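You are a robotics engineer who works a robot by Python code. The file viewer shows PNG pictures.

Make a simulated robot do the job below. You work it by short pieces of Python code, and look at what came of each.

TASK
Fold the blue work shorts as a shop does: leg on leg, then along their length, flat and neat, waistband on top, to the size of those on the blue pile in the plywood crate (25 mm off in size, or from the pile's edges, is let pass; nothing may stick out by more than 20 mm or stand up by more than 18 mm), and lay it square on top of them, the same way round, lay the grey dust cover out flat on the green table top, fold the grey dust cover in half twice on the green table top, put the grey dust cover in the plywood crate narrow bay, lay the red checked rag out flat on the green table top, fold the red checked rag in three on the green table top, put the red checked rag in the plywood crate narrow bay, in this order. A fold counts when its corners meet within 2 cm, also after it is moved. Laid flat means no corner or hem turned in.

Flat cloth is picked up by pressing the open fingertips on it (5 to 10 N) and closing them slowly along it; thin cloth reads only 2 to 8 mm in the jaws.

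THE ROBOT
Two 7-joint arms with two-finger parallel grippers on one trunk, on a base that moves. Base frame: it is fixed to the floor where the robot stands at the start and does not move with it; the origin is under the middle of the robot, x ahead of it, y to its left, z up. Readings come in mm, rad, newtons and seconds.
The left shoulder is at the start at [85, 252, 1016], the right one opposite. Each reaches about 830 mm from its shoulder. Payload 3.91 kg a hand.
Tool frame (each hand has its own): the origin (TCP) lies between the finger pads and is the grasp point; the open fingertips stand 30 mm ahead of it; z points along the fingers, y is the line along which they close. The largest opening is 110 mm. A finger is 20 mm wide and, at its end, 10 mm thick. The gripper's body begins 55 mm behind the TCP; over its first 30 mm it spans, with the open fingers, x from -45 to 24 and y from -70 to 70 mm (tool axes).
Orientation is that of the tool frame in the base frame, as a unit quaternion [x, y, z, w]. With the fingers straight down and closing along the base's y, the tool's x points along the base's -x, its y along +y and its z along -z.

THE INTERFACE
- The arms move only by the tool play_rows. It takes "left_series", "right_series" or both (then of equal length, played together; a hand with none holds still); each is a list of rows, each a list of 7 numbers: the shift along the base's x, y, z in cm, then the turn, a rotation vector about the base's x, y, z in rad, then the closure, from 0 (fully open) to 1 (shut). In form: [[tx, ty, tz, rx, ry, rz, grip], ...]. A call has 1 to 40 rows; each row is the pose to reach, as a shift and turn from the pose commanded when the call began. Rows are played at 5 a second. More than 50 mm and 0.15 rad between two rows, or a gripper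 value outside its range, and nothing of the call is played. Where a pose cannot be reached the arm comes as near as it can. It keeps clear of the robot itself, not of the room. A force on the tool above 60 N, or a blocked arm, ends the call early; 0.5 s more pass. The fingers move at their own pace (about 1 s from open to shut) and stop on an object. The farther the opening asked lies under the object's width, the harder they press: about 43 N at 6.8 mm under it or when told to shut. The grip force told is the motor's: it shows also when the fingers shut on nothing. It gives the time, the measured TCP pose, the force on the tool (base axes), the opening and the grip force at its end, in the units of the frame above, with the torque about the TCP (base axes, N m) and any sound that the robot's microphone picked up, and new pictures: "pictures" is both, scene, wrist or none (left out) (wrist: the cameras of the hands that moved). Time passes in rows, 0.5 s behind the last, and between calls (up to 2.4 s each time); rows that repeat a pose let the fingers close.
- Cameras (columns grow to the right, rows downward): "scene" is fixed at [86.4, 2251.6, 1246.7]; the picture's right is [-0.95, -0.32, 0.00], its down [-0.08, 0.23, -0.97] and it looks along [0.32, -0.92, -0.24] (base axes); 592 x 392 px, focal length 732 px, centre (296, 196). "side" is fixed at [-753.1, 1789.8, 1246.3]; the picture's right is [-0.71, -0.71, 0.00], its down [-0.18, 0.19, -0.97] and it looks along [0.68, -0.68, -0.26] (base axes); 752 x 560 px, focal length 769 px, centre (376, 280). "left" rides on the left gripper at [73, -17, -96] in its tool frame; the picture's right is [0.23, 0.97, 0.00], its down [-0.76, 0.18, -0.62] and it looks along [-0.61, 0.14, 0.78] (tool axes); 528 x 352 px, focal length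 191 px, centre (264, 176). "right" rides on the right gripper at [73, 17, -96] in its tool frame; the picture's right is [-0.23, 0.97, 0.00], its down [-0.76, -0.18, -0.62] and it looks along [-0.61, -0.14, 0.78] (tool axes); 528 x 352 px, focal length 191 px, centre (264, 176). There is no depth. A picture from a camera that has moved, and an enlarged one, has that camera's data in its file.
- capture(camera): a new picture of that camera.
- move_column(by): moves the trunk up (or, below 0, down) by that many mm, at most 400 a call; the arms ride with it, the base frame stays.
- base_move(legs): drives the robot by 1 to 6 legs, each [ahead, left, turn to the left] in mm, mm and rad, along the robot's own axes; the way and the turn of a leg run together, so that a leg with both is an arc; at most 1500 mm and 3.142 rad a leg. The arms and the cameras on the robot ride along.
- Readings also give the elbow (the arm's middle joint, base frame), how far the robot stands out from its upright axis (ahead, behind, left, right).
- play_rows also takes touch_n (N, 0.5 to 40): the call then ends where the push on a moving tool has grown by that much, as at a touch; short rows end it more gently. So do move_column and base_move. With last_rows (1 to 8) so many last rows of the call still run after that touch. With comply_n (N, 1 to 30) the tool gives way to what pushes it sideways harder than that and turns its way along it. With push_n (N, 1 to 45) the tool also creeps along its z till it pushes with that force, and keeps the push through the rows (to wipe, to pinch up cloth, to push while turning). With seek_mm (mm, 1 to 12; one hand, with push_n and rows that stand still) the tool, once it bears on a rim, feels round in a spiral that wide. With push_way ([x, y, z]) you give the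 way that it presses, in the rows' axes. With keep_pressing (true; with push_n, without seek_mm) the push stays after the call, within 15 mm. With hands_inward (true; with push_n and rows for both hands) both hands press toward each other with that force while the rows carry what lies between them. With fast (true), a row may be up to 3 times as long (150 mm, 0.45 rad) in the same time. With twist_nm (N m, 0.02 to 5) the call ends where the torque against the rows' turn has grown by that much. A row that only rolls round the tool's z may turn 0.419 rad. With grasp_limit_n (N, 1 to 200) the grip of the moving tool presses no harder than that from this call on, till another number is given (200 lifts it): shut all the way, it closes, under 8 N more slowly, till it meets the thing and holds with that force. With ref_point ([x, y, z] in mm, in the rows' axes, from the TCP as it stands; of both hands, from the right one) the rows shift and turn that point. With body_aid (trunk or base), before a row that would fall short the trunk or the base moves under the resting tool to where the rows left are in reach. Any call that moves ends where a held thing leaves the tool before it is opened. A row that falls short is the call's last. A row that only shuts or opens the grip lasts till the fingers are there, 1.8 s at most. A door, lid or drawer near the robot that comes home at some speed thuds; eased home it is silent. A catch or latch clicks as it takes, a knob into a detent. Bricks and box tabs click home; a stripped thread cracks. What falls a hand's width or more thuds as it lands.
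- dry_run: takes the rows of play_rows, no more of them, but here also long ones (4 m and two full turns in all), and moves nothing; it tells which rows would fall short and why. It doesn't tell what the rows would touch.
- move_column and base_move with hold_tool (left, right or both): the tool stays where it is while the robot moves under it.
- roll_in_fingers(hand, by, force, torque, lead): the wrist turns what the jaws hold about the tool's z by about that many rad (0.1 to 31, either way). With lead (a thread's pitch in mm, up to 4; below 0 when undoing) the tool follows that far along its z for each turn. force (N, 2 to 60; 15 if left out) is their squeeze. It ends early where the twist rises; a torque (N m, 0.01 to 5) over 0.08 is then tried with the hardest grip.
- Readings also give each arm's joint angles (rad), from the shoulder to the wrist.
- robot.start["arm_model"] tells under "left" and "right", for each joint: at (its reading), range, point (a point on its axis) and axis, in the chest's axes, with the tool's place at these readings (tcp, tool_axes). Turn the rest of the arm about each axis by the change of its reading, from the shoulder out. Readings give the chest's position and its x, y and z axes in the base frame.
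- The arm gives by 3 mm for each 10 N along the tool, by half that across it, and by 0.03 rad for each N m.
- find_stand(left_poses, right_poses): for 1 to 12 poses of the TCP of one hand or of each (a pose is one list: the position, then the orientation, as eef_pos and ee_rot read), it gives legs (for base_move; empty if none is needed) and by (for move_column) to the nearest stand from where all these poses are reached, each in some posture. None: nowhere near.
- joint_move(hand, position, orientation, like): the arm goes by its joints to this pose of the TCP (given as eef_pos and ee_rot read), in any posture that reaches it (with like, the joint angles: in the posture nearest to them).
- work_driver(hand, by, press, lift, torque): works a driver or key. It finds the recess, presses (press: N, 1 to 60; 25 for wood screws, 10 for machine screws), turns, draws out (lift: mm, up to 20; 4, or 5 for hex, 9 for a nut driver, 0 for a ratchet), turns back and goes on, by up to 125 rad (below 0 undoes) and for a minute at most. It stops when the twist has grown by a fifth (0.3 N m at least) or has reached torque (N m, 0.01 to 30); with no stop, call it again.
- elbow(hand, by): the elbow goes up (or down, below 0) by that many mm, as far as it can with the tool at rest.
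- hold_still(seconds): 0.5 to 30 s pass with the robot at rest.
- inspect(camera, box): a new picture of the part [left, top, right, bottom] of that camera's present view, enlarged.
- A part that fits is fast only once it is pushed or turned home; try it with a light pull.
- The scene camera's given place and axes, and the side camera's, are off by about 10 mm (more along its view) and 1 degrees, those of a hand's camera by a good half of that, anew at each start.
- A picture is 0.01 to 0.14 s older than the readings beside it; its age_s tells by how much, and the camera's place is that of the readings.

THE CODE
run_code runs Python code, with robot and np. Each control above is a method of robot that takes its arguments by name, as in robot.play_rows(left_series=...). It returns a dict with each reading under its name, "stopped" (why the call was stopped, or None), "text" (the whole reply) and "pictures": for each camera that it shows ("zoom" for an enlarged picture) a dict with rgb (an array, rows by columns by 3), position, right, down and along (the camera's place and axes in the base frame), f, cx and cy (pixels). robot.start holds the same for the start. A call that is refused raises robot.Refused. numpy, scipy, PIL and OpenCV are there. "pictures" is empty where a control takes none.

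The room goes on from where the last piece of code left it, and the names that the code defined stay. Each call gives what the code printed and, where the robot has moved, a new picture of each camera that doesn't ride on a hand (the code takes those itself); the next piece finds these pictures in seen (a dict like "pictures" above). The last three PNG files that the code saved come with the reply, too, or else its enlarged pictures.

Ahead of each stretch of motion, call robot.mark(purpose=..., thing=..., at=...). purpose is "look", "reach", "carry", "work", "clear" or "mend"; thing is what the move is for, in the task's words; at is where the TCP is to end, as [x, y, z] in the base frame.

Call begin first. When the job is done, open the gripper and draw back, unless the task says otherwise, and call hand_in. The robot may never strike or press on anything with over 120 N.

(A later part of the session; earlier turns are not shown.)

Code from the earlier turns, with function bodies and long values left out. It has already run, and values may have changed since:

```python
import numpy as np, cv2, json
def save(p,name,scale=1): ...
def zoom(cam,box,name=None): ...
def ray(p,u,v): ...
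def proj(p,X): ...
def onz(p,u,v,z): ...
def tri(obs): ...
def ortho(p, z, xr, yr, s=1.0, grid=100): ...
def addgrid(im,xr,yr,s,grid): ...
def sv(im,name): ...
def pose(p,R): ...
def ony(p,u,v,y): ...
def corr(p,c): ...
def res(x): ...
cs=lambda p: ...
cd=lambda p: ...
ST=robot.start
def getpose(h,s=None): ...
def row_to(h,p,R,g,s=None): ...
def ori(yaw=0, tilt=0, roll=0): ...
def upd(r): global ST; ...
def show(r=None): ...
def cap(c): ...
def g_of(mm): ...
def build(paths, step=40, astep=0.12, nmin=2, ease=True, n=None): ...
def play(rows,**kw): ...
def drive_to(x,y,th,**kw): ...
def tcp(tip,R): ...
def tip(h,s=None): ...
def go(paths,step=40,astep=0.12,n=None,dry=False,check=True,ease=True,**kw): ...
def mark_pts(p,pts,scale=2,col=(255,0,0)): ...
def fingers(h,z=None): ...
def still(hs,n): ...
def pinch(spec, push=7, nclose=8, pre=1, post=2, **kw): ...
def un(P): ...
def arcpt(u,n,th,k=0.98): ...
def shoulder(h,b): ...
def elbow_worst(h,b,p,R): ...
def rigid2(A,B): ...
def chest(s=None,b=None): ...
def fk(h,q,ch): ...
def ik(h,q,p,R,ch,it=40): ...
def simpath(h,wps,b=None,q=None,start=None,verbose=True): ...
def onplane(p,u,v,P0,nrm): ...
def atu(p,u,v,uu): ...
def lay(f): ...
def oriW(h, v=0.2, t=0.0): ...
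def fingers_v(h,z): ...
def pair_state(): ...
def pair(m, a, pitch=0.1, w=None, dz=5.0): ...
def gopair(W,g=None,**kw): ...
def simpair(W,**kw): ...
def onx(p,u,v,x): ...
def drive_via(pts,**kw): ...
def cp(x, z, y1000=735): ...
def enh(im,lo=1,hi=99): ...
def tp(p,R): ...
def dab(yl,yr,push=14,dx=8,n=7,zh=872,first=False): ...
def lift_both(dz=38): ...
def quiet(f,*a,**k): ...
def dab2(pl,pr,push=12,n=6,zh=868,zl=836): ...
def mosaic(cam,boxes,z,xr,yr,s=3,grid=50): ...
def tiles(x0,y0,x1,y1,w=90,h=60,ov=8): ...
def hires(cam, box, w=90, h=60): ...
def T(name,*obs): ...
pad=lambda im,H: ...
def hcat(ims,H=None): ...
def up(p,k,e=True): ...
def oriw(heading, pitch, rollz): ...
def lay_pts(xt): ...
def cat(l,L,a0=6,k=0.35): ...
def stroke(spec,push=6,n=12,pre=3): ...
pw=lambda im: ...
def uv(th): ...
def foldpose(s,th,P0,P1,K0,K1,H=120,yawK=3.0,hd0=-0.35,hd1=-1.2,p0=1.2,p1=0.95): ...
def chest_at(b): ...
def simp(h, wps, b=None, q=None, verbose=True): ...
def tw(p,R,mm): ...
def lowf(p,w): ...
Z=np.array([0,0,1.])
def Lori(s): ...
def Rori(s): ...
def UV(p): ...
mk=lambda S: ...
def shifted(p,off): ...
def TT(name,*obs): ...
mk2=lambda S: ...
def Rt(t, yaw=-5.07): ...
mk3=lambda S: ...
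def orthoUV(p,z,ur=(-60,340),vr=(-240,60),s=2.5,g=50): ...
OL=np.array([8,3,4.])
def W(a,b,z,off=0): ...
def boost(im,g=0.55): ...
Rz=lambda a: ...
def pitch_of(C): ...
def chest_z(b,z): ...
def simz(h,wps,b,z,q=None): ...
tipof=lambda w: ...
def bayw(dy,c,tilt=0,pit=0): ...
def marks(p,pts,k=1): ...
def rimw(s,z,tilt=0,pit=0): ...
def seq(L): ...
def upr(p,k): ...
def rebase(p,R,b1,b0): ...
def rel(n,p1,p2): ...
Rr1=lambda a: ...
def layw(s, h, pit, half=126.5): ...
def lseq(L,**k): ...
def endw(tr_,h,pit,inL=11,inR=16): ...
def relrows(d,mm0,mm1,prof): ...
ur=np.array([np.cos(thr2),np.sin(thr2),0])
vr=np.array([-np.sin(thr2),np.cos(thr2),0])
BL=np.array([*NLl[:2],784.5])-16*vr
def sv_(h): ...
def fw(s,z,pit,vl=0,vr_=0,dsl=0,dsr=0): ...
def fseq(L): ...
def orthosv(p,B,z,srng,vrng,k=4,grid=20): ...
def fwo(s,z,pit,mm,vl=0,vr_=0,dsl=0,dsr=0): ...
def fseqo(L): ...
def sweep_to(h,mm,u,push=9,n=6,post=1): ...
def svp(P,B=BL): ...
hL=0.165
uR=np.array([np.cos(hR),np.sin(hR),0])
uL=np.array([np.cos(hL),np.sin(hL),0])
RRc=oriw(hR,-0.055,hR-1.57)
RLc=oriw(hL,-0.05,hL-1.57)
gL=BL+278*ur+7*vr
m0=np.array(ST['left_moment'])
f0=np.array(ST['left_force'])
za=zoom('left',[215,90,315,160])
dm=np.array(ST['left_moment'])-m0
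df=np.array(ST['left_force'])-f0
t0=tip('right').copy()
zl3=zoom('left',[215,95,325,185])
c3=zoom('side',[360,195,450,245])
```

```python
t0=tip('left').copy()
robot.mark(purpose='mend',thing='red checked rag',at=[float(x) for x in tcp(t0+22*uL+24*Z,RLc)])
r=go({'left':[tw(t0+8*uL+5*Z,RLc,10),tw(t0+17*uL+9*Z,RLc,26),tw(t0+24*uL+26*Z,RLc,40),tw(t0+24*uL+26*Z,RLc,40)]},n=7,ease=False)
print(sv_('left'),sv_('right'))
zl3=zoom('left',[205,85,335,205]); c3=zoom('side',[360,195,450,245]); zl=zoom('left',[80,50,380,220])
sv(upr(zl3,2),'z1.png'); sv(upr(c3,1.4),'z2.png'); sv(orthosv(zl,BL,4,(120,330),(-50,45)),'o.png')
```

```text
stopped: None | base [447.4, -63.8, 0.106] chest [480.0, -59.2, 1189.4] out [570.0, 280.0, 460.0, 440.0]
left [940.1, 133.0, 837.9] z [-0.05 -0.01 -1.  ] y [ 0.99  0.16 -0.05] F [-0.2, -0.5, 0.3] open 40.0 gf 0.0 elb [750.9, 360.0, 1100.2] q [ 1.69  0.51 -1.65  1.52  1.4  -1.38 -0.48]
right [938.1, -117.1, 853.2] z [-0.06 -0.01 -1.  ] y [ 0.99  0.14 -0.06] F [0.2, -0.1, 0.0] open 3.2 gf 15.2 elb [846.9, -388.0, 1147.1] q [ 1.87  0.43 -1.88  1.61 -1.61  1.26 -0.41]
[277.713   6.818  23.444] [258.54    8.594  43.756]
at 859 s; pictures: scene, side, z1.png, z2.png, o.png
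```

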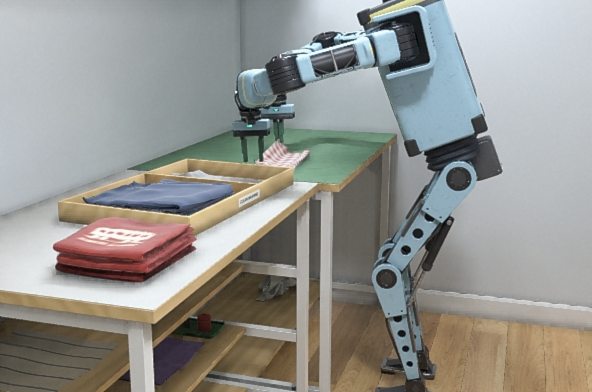

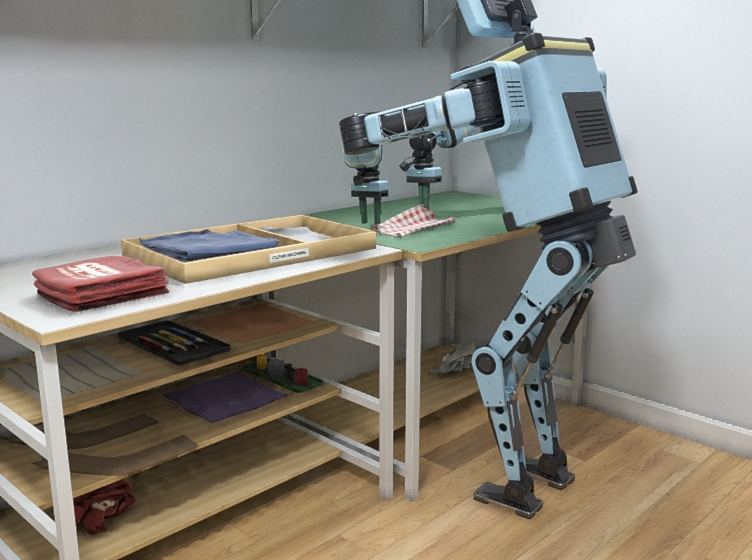

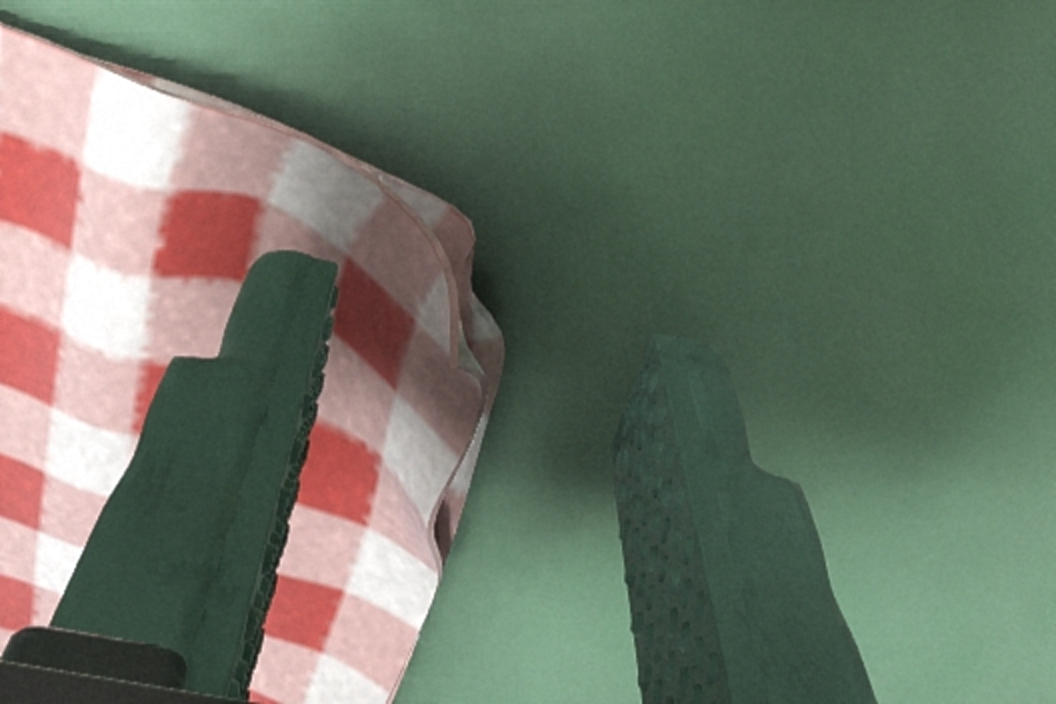

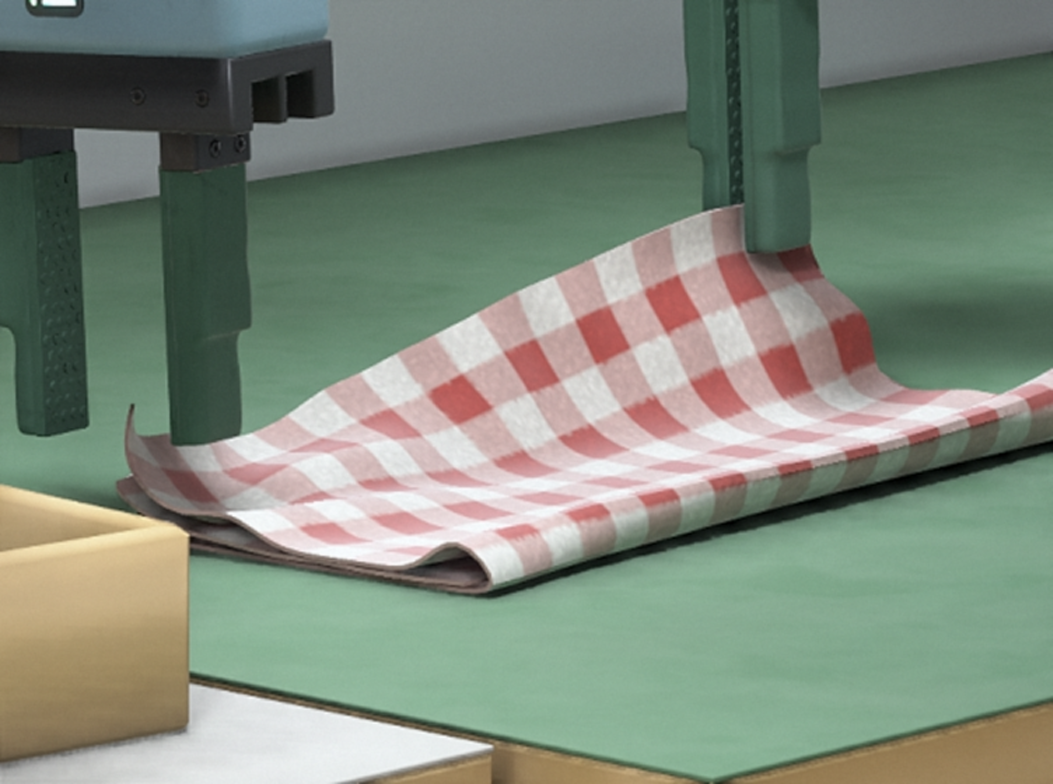

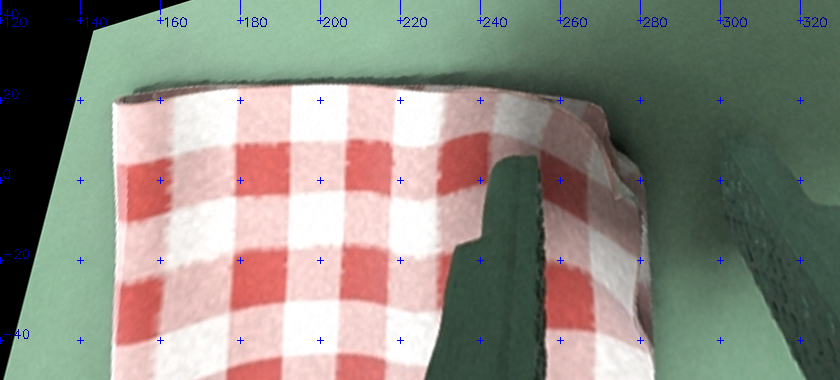

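```python
zl3=zoom('left',[238,108,292,176]); c3=zoom('side',[362,218,390,240]); d=zoom('scene',[243,148,280,172])
sv(hcat([cv2.resize(boost(zl3['rgb'][:,110:400],0.7),None,fx=2.6,fy=2.6,interpolation=cv2.INTER_CUBIC),cv2.resize(boost(c3['rgb'][100:500,130:630],0.8),None,fx=2.2,fy=2.2,interpolation=cv2.INTER_CUBIC)]),'z1.png'); sv(upr(d,1.6),'z2.png')
```

```text
at 859 s; pictures: z1.png, z2.png
```

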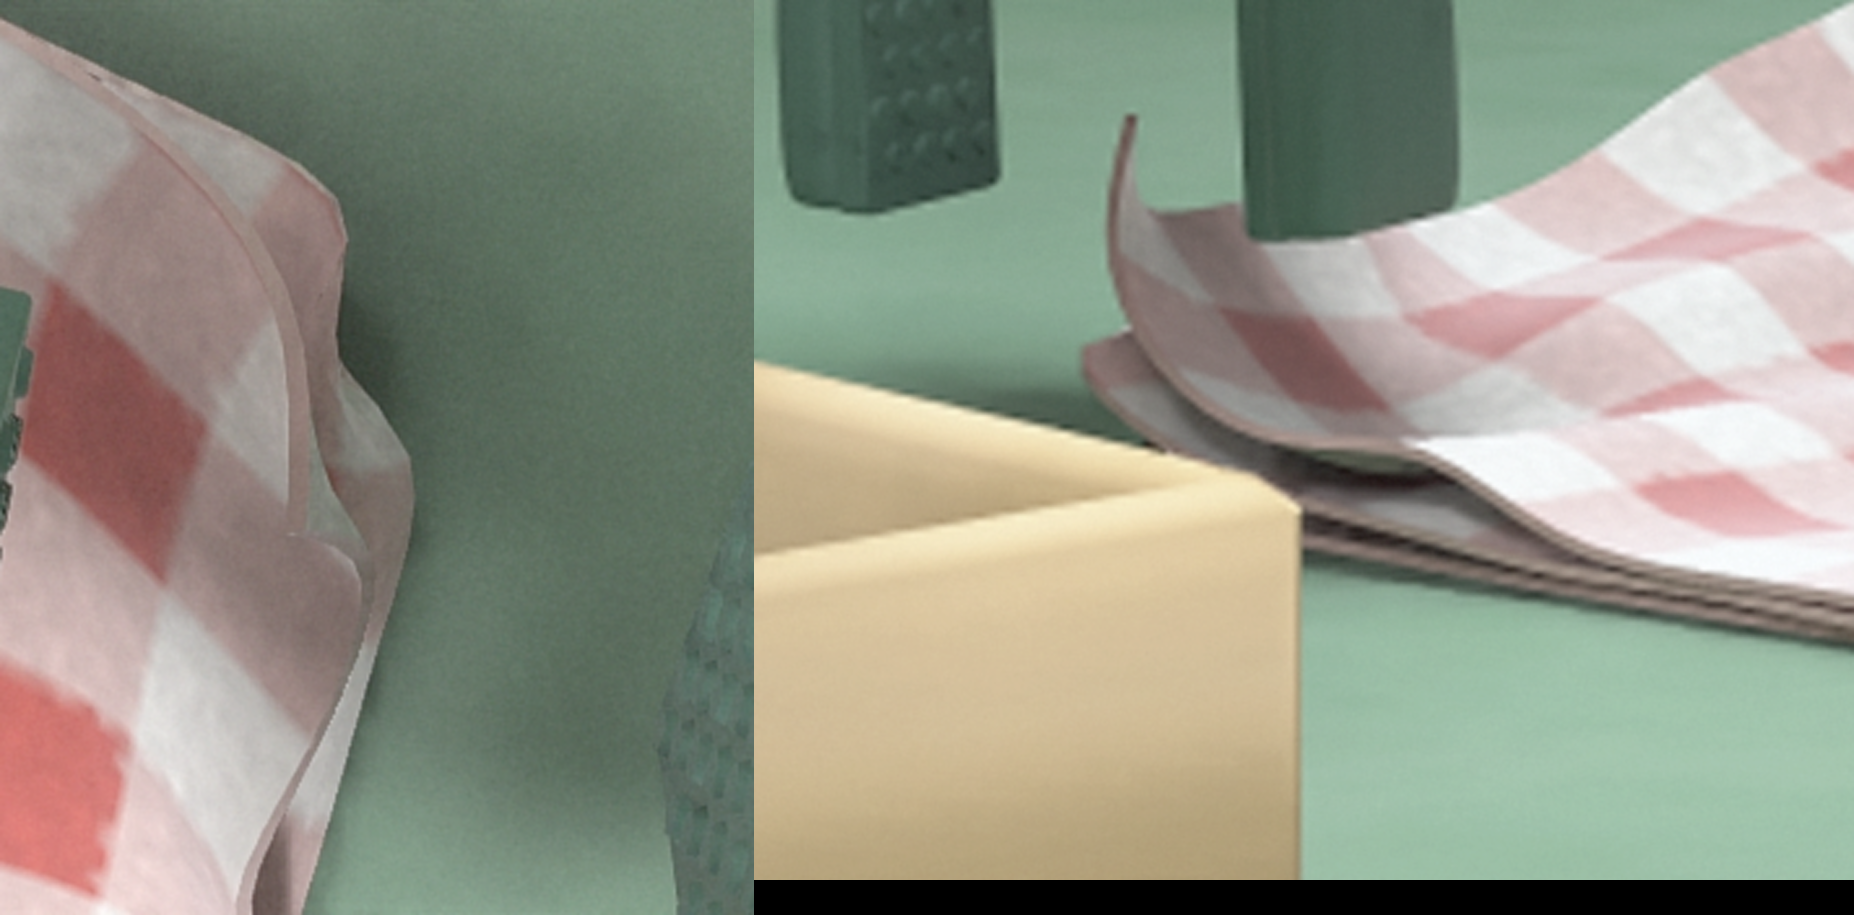

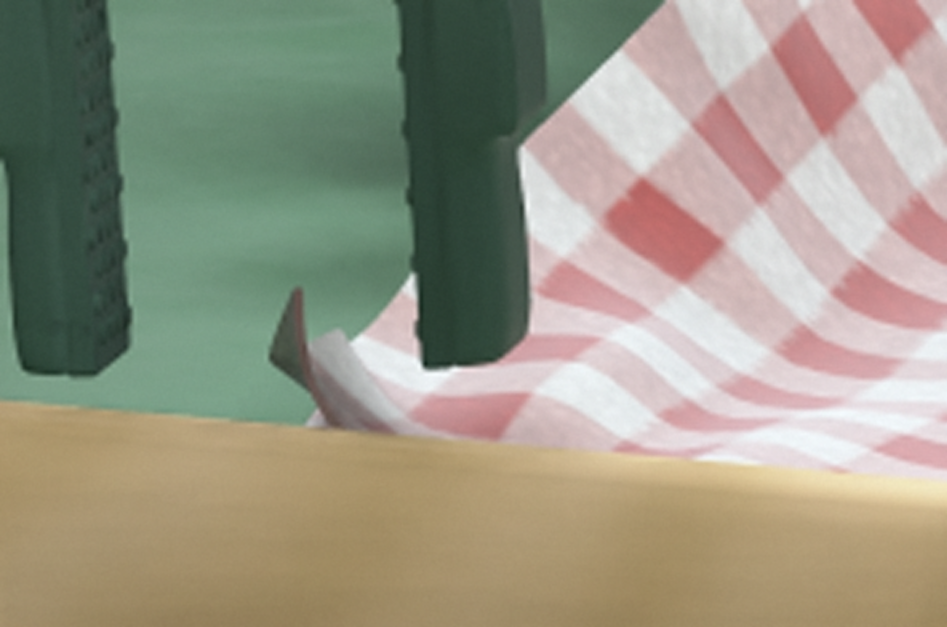

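```python
hL=0.14; uL=np.array([np.cos(hL),np.sin(hL),0]); vL=np.array([-np.sin(hL),np.cos(hL),0]); RLc=oriw(hL,-0.05,hL-1.57)
gL=BL+278.5*ur-19*vr
robot.mark(purpose='mend',thing='red checked rag',at=[float(x) for x in tcp(gL-15*uL+27*vL+5*Z,RLc)])
r=go({'left':[tw(gL+8*vr+30*Z,RLc,37),tw(gL+22*Z,RLc,35),tw(gL+3.5*Z,RLc,34)]},n=6)
print(sv_('left'),sv_('right'))
zl3=zoom('left',[205,75,335,205]); c3=zoom('side',[360,205,420,245]); d=zoom('scene',[243,145,285,172])
sv(upr(zl3,2),'z1.png'); sv(hcat([upr(c3,1.2),upr(d,1.4)]),'z2.png')
```

```text
stopped: None | base [447.4, -63.8, 0.104] chest [480.0, -59.2, 1189.4] out [570.0, 280.0, 440.0, 440.0]
left [943.8, 107.3, 818.3] z [-0.06 -0.01 -1.  ] y [ 0.99  0.14 -0.06] F [0.2, -0.5, 0.3] open 33.8 gf 0.1 elb [759.9, 334.8, 1085.8] q [ 1.65  0.43 -1.65  1.45  1.37 -1.36 -0.48]
right [938.1, -117.0, 853.1] z [-0.06 -0.01 -1.  ] y [ 0.99  0.14 -0.06] F [0.1, -0.1, -0.1] open 3.2 gf 15.1 elb [846.9, -388.0, 1147.1] q [ 1.87  0.43 -1.88  1.61 -1.61  1.26 -0.41]
[279.004 -18.925   3.848] [258.549   8.693  43.656]
at 861 s; pictures: scene, side, z1.png, z2.png
```

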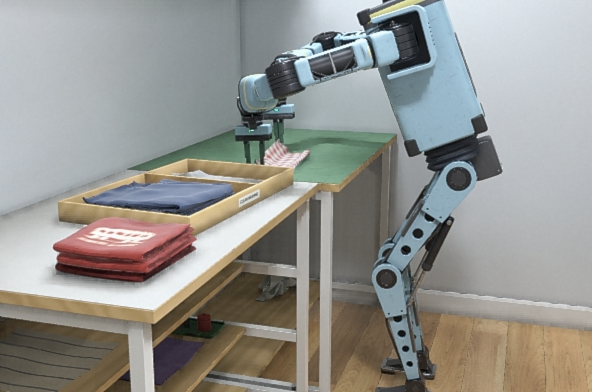

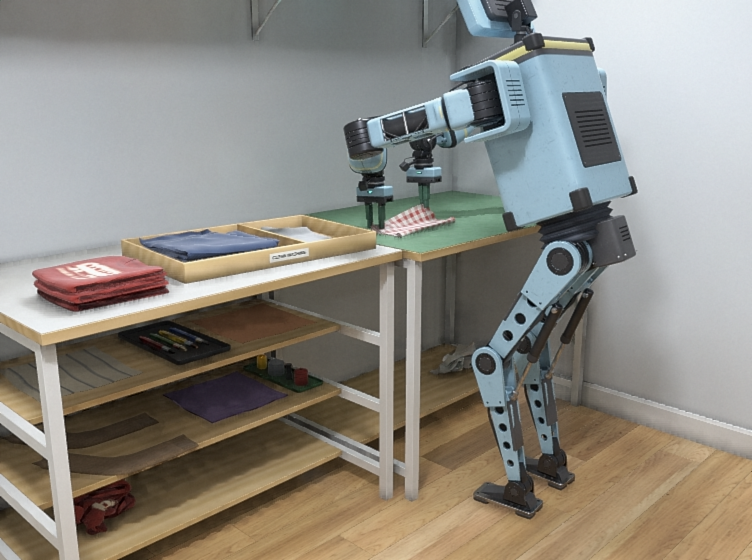

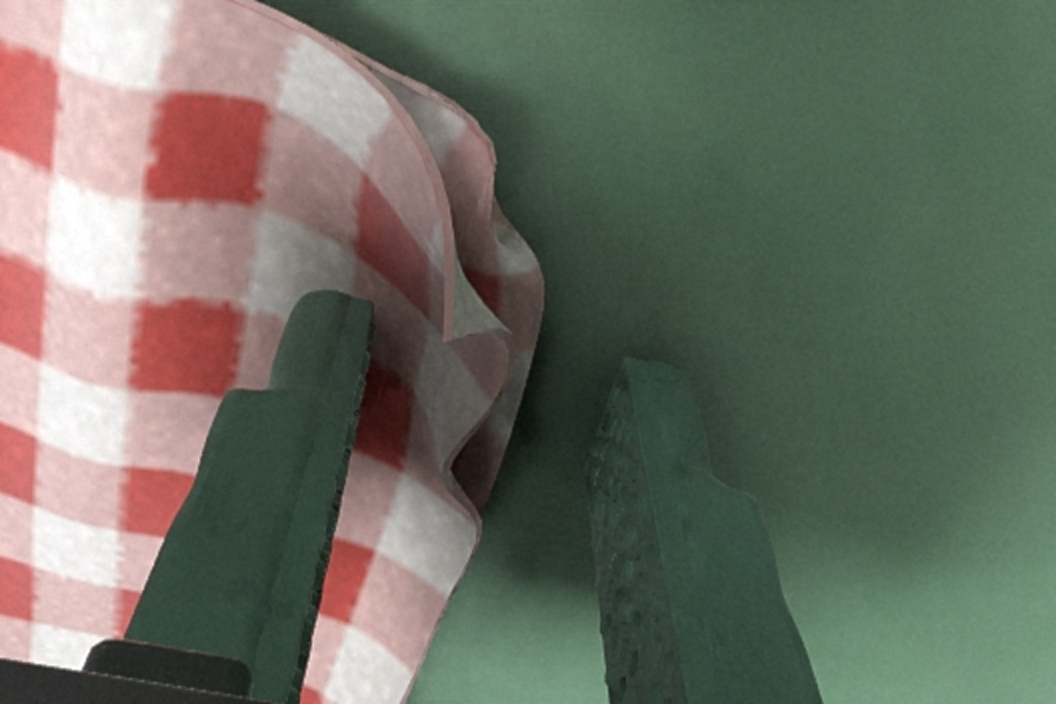

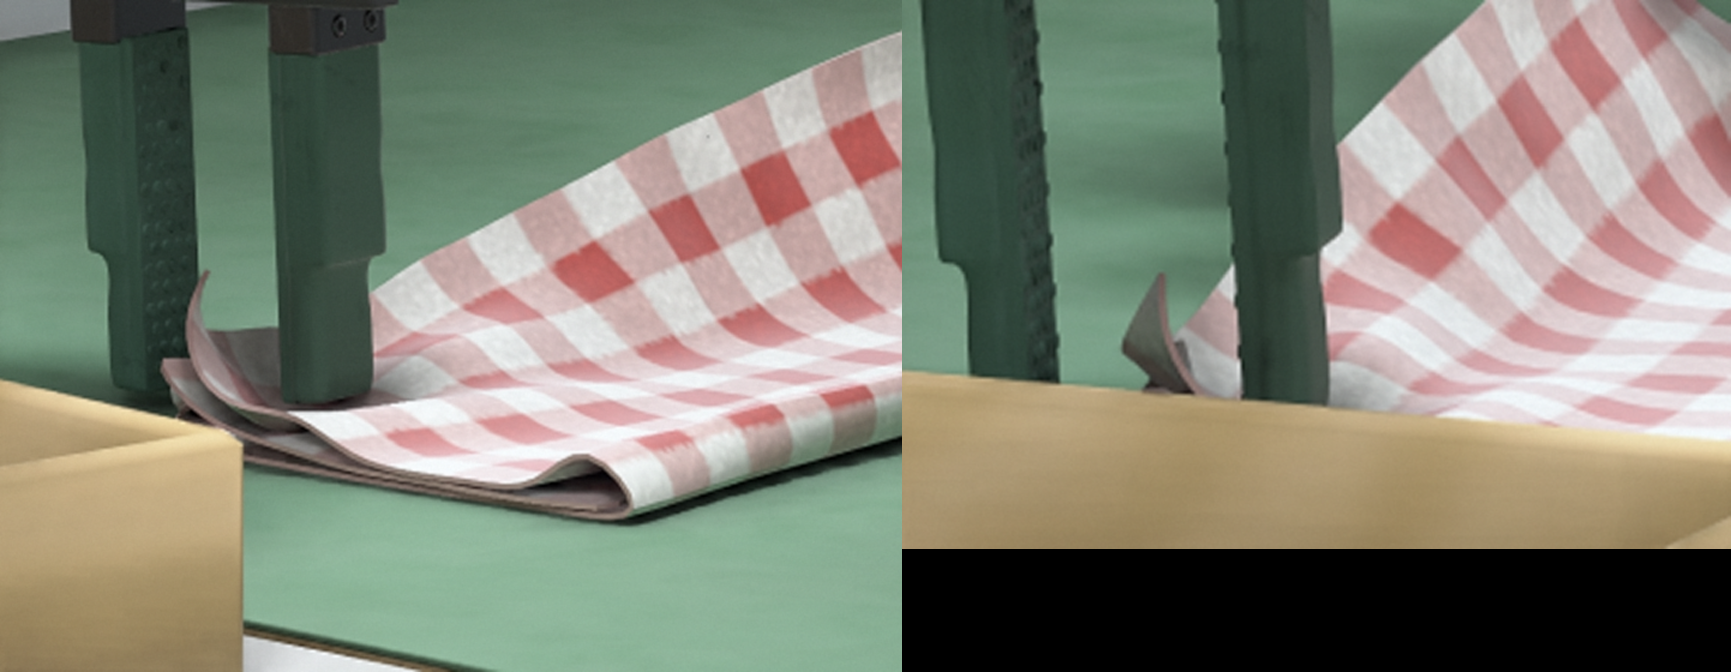

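```python
r=stroke({'left':-9.5*uL},push=5,n=4,pre=2)
t0=tip('right').copy()
r=go({'right':[tp(t0-5*uR+28*Z+8*vr,RRc)]},n=4)
print(sv_('left'),sv_('right'))
zl3=zoom('left',[205,75,335,205]); c3=zoom('side',[360,195,430,245]); d=zoom('scene',[243,140,290,172])
sv(upr(zl3,2),'z1.png'); sv(hcat([upr(c3,1.2),upr(d,1.4)]),'z2.png')
```

```text
stopped: None | base [447.4, -63.8, 0.106] chest [479.9, -59.2, 1189.4] out [560.0, 280.0, 440.0, 440.0]
left [935.5, 105.7, 815.3] z [-0.05 -0.01 -1.  ] y [ 0.99  0.14 -0.05] F [2.2, -0.1, 4.4] open 33.8 gf 0.1 elb [756.9, 338.9, 1084.1] q [ 1.64  0.44 -1.66  1.49  1.35 -1.36 -0.45]
right [937.9, -117.0, 852.8] z [-0.06 -0.01 -1.  ] y [ 0.99  0.14 -0.06] F [0.2, -0.1, -0.1] open 3.2 gf 14.6 elb [846.9, -388.0, 1147.1] q [ 1.87  0.43 -1.88  1.61 -1.61  1.26 -0.42]
stopped: None | base [447.4, -63.8, 0.104] chest [479.9, -59.2, 1189.4] out [560.0, 280.0, 440.0, 440.0]
left [935.3, 105.6, 815.3] z [-0.05 -0.01 -1.  ] y [ 0.99  0.15 -0.05] F [2.0, -0.4, 4.7] open 33.8 gf 0.0 elb [756.9, 338.9, 1084.1] q [ 1.64  0.44 -1.66  1.49  1.35 -1.36 -0.45]
right [931.9, -109.3, 881.3] z [-0.06 -0.02 -1.  ] y [ 0.99  0.14 -0.06] F [-0.1, 0.5, -0.5] open 3.2 gf 15.2 elb [849.0, -386.1, 1162.0] q [ 1.92  0.42 -1.85  1.66 -1.58  1.31 -0.38]
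[270.514 -19.816   0.841] [253.188  16.621  71.85 ]
at 864 s; pictures: scene, side, z1.png, z2.png
```

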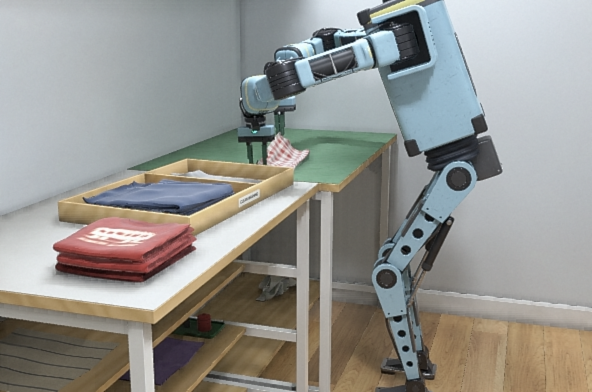

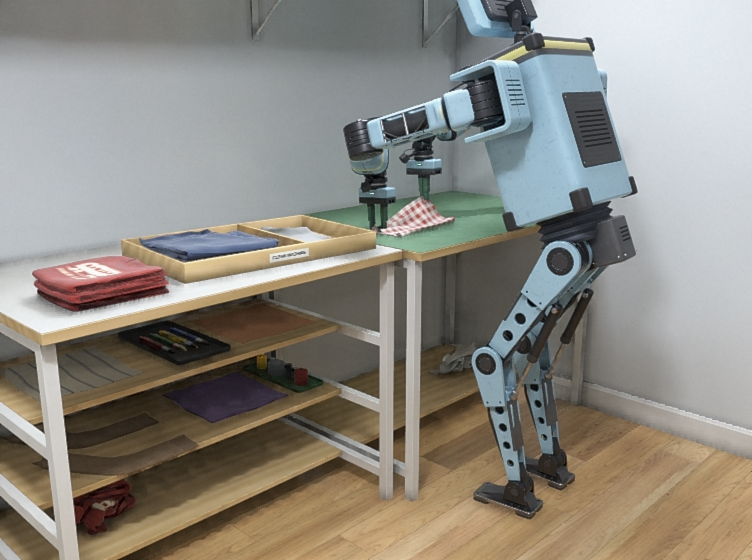

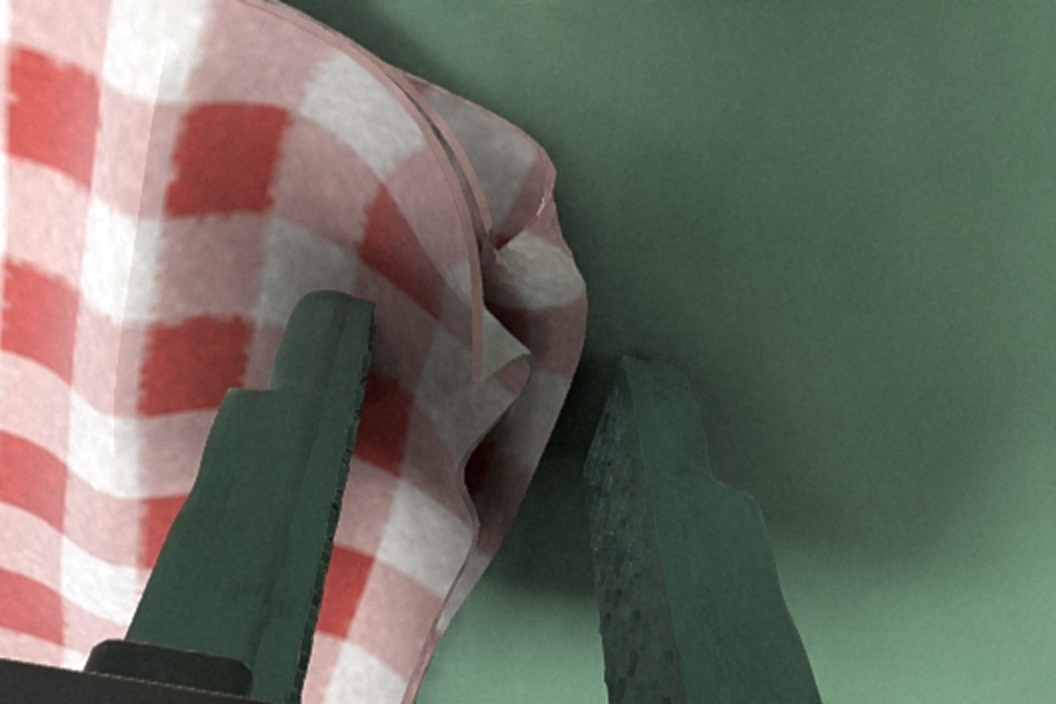

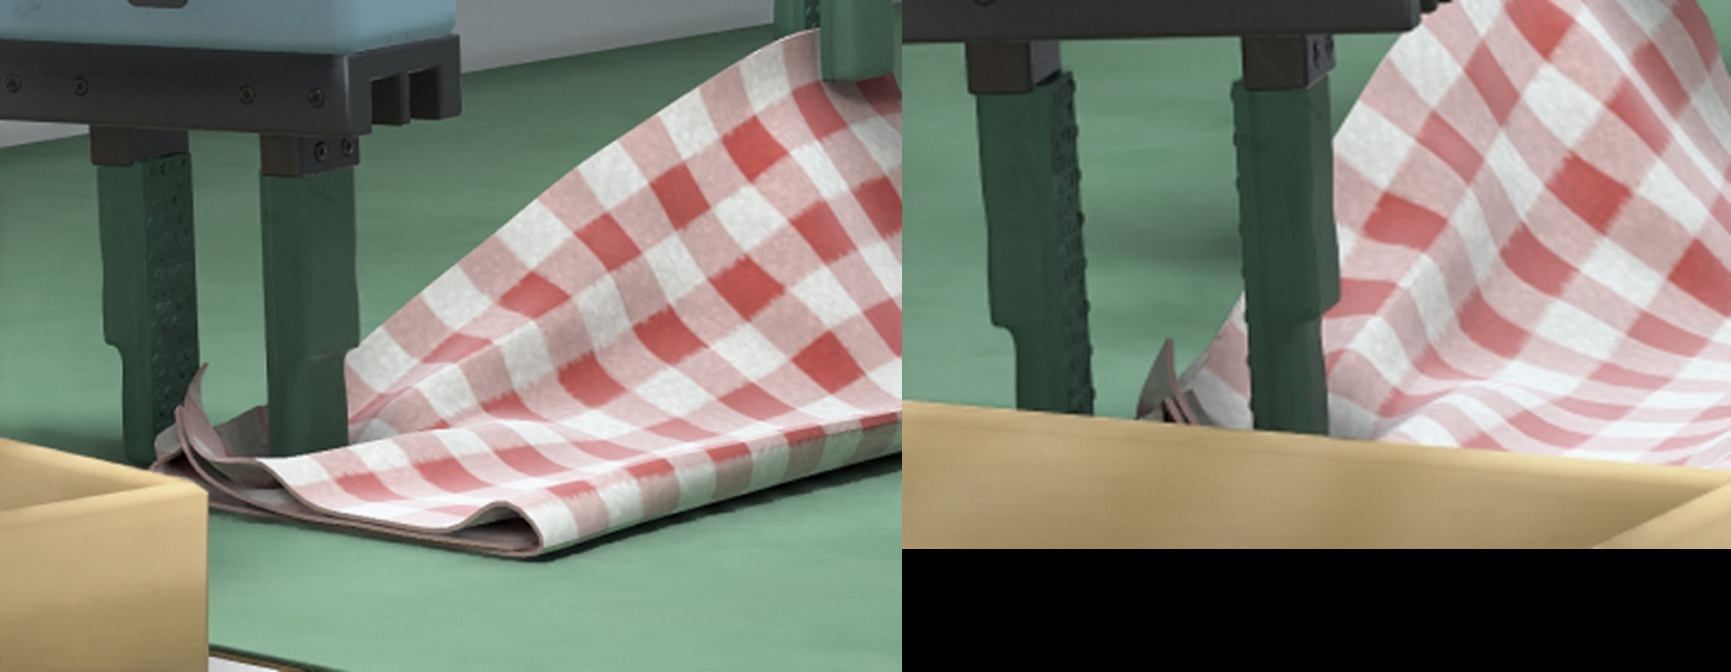

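```python
for nm,(u_,v_) in (('c1/2',(585,303)),('c2/3',(572,378)),('c3/4',(540,468)),('c4/5',(492,552)),('botedge',(553,180)),('apexend',(497,250)),('topcorner',(478,378))):
    print(nm,[tuple(svp(onz(zl3,u_/2,v_/2,BL[2]+z_))[:2]) for z_ in (0,8,16,24,32)])
c3c=shifted(cd(c3),-OL)
print('top corner',svp(tri([(zl3,478/2,378/2),(c3c,205/1.2,362/1.2)])[0]),'apex end',svp(tri([(zl3,497/2,250/2),(c3c,180/1.2,407/1.2)])[0]),'bottom edge',svp(tri([(zl3,553/2,180/2),(c3c,153/1.2,467/1.2)])[0]))
c4=zoom('side',[364,220,392,240]); sv(cv2.resize(boost(c4['rgb'][100:480,130:630],0.8),None,fx=2.2,fy=2.2,interpolation=cv2.INTER_CUBIC),'z1.png')
```

```text
c1/2 [(np.float64(277.6), np.float64(-2.0)), (np.float64(276.3), np.float64(1.4)), (np.float64(274.9), np.float64(4.8)), (np.float64(273.6), np.float64(8.2)), (np.float64(272.3), np.float64(11.6))]
c2/3 [(np.float64(279.6), np.float64(-12.9)), (np.float64(278.1), np.float64(-8.8)), (np.float64(276.6), np.float64(-4.8)), (np.float64(275.2), np.float64(-0.7)), (np.float64(273.7), np.float64(3.4))]
c3/4 [(np.float64(279.9), np.float64(-28.3)), (np.float64(278.4), np.float64(-23.3)), (np.float64(277.0), np.float64(-18.3)), (np.float64(275.5), np.float64(-13.2)), (np.float64(274.0), np.float64(-8.2))]
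c4/5 [(np.float64(277.6), np.float64(-45.6)), (np.float64(276.3), np.float64(-39.5)), (np.float64(274.9), np.float64(-33.3)), (np.float64(273.6), np.float64(-27.2)), (np.float64(272.3), np.float64(-21.1))]
botedge [(np.float64(268.6), np.float64(12.0)), (np.float64(267.8), np.float64(14.5)), (np.float64(267.1), np.float64(17.0)), (np.float64(266.3), np.float64(19.5)), (np.float64(265.5), np.float64(22.0))]
apexend [(np.float64(264.6), np.float64(1.5)), (np.float64(264.1), np.float64(4.6)), (np.float64(263.5), np.float64(7.8)), (np.float64(263.0), np.float64(11.0)), (np.float64(262.5), np.float64(14.1))]
topcorner [(np.float64(267.2), np.float64(-16.9)), (np.float64(266.5), np.float64(-12.6)), (np.float64(265.9), np.float64(-8.2)), (np.float64(265.2), np.float64(-3.9)), (np.float64(264.5), np.float64(0.4))]
top corner [265.1  -1.6  27.7] apex end [263.7   9.1  18.4] bottom edge [268.6  13.5   3.7]
at 864 s; pictures: z1.png
```

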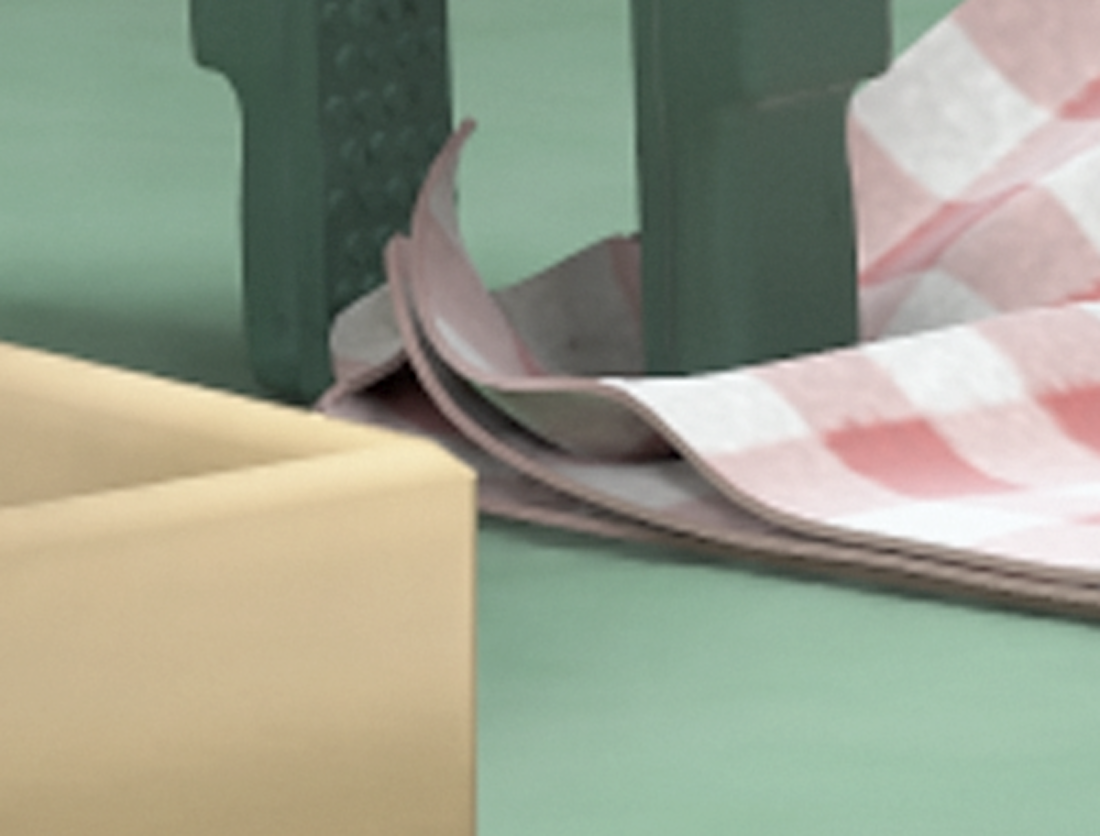

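```python
r=stroke({'left':-4*uL-8.5*vL},push=5,n=4,pre=0)
print(sv_('left'))
r=sweep_to('left',17,-uL,push=11,n=6,post=1)
print(sv_('left'),sv_('right'))
zl3=zoom('left',[205,65,335,195]); c3=zoom('side',[362,215,402,245]); d=zoom('scene',[243,142,283,170])
sv(upr(zl3,2),'z1.png'); sv(hcat([upr(c3,1.2),upr(d,1.4)]),'z2.png')
```

```text
stopped: None | base [447.4, -63.8, 0.106] chest [479.8, -59.1, 1189.4] out [560.0, 280.0, 430.0, 440.0]
left [931.8, 97.7, 815.2] z [-0.05 -0.   -1.  ] y [ 0.99  0.14 -0.05] F [0.7, 1.9, 4.6] open 33.8 gf 0.0 elb [759.0, 333.8, 1083.0] q [ 1.64  0.43 -1.66  1.5   1.35 -1.37 -0.43]
right [932.0, -109.5, 881.1] z [-0.06 -0.02 -1.  ] y [ 0.99  0.14 -0.06] F [-0.1, 0.0, -0.3] open 3.2 gf 15.1 elb [848.1, -386.1, 1160.9] q [ 1.92  0.43 -1.85  1.66 -1.58  1.31 -0.38]
[266.276 -27.324   0.743]
stopped: None | base [447.5, -63.8, 0.104] chest [479.6, -59.2, 1189.4] out [550.0, 280.0, 440.0, 440.0]
left [924.7, 95.6, 815.2] z [-0.05 -0.   -1.  ] y [ 0.99  0.14 -0.05] F [1.8, 2.6, 10.7] open 16.6 gf 2.9 elb [758.0, 337.0, 1082.1] q [ 1.64  0.44 -1.66  1.53  1.33 -1.37 -0.4 ]
right [931.8, -109.6, 881.1] z [-0.06 -0.02 -1.  ] y [ 0.99  0.14 -0.06] F [-0.2, 0.0, -0.3] open 3.2 gf 15.1 elb [849.1, -386.1, 1161.0] q [ 1.92  0.42 -1.85  1.66 -1.58  1.31 -0.38]
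[259.103 -28.694   0.739] [253.062  16.331  71.65 ]
at 867 s; pictures: scene, side, z1.png, z2.png
```

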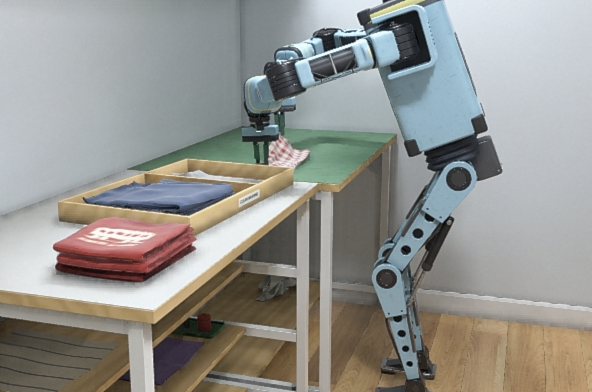

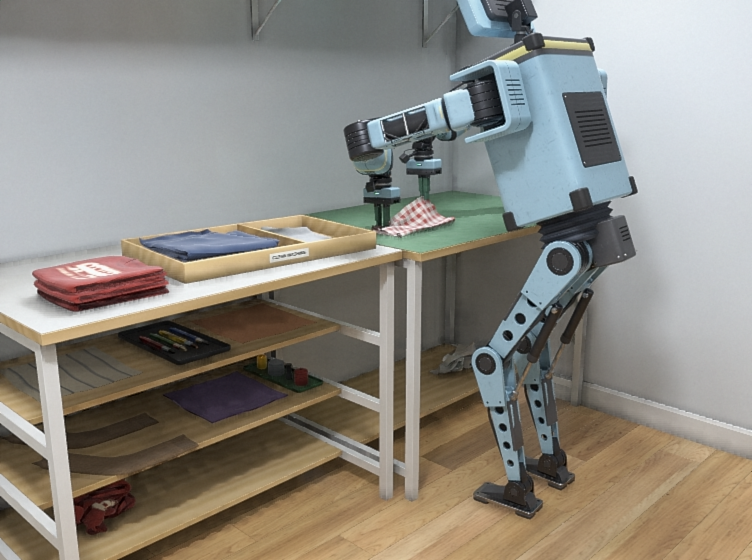

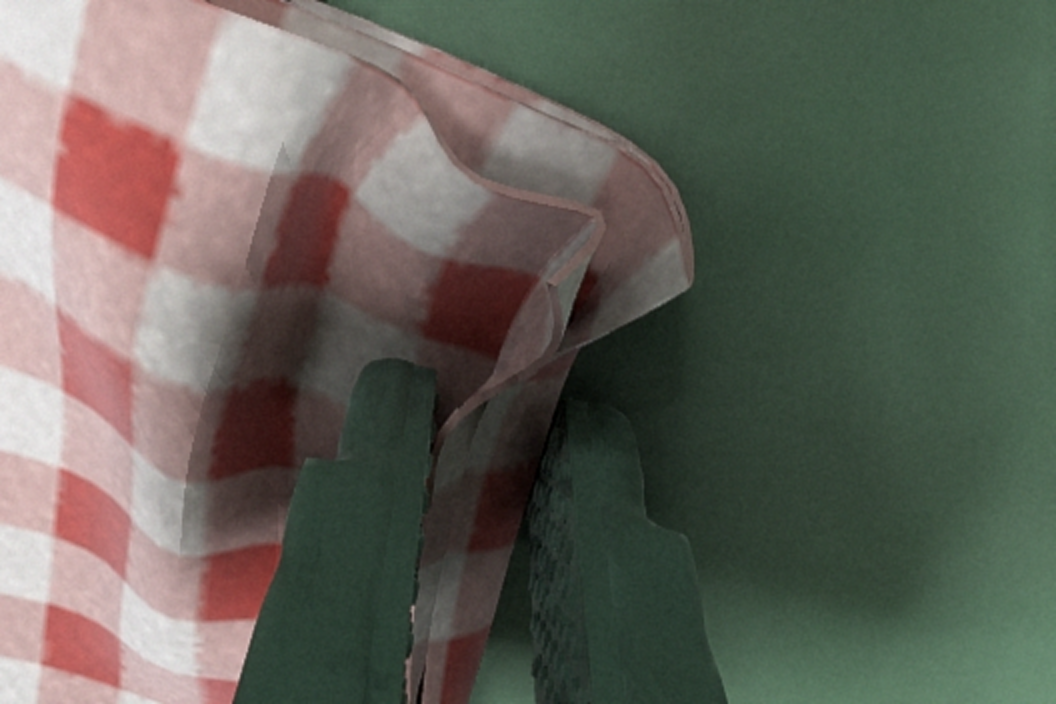

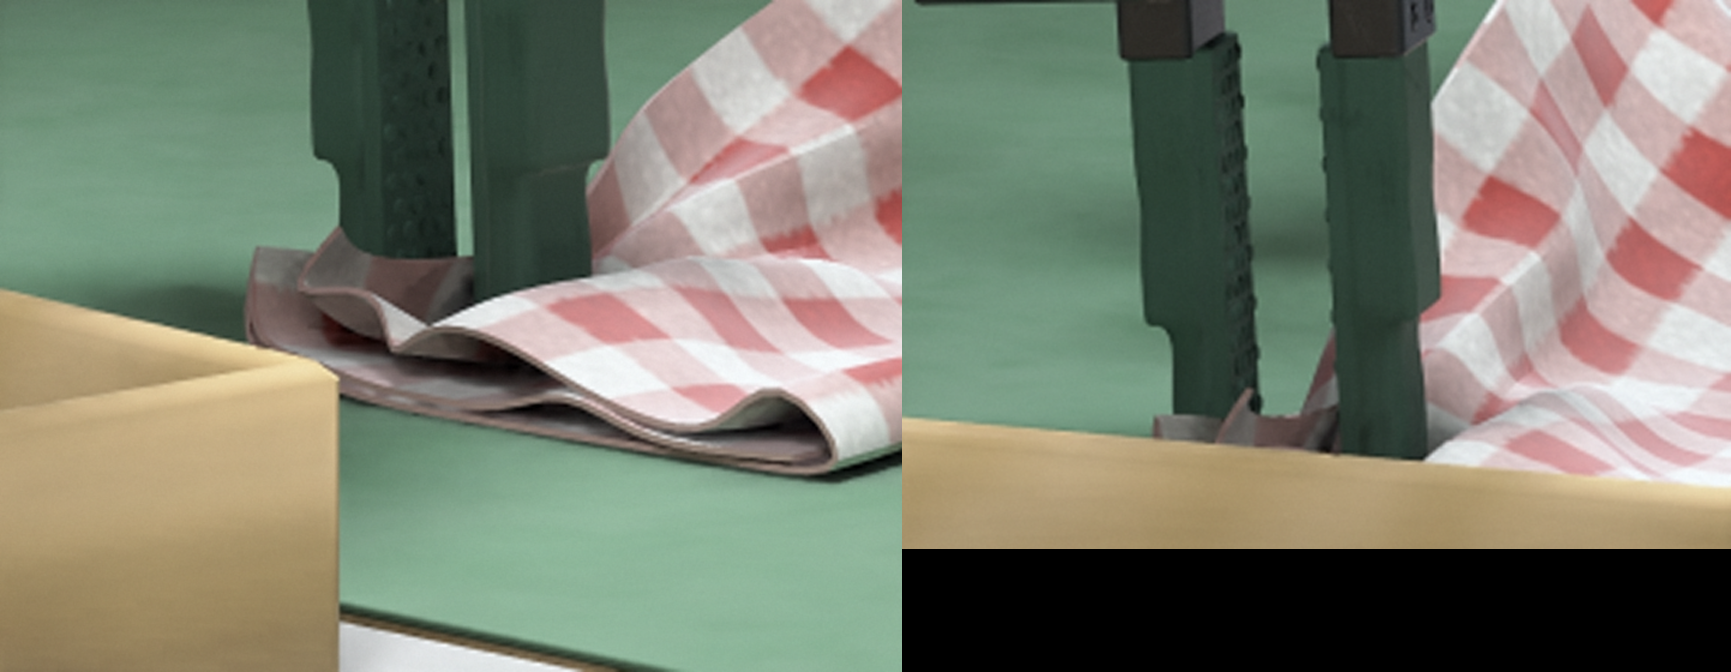

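```python
r=stroke({'left':6*uL+10.5*vL},push=5,n=5,pre=1)
print(sv_('left'),sv_('right'))
zl3=zoom('left',[205,65,335,195]); c3=zoom('side',[362,215,402,245])
sv(upr(zl3,2),'z1.png'); sv(upr(c3,1.3),'z2.png')
```

```text
stopped: None | base [447.4, -63.8, 0.106] chest [479.7, -59.4, 1189.4] out [550.0, 280.0, 440.0, 440.0]
left [927.0, 104.6, 815.5] z [-0.05 -0.01 -1.  ] y [ 0.99  0.14 -0.06] F [-1.0, -2.9, 4.9] open 15.8 gf 0.8 elb [755.0, 342.8, 1082.1] q [ 1.64  0.46 -1.65  1.52  1.34 -1.37 -0.43]
right [932.0, -109.8, 881.2] z [-0.06 -0.02 -1.  ] y [ 0.99  0.14 -0.06] F [-0.1, 0.2, -0.2] open 3.2 gf 15.5 elb [847.9, -386.1, 1161.2] q [ 1.92  0.43 -1.85  1.66 -1.58  1.31 -0.38]
[262.071 -20.147   1.046] [253.243  16.114  71.75 ]
at 868 s; pictures: scene, side, z1.png, z2.png
```

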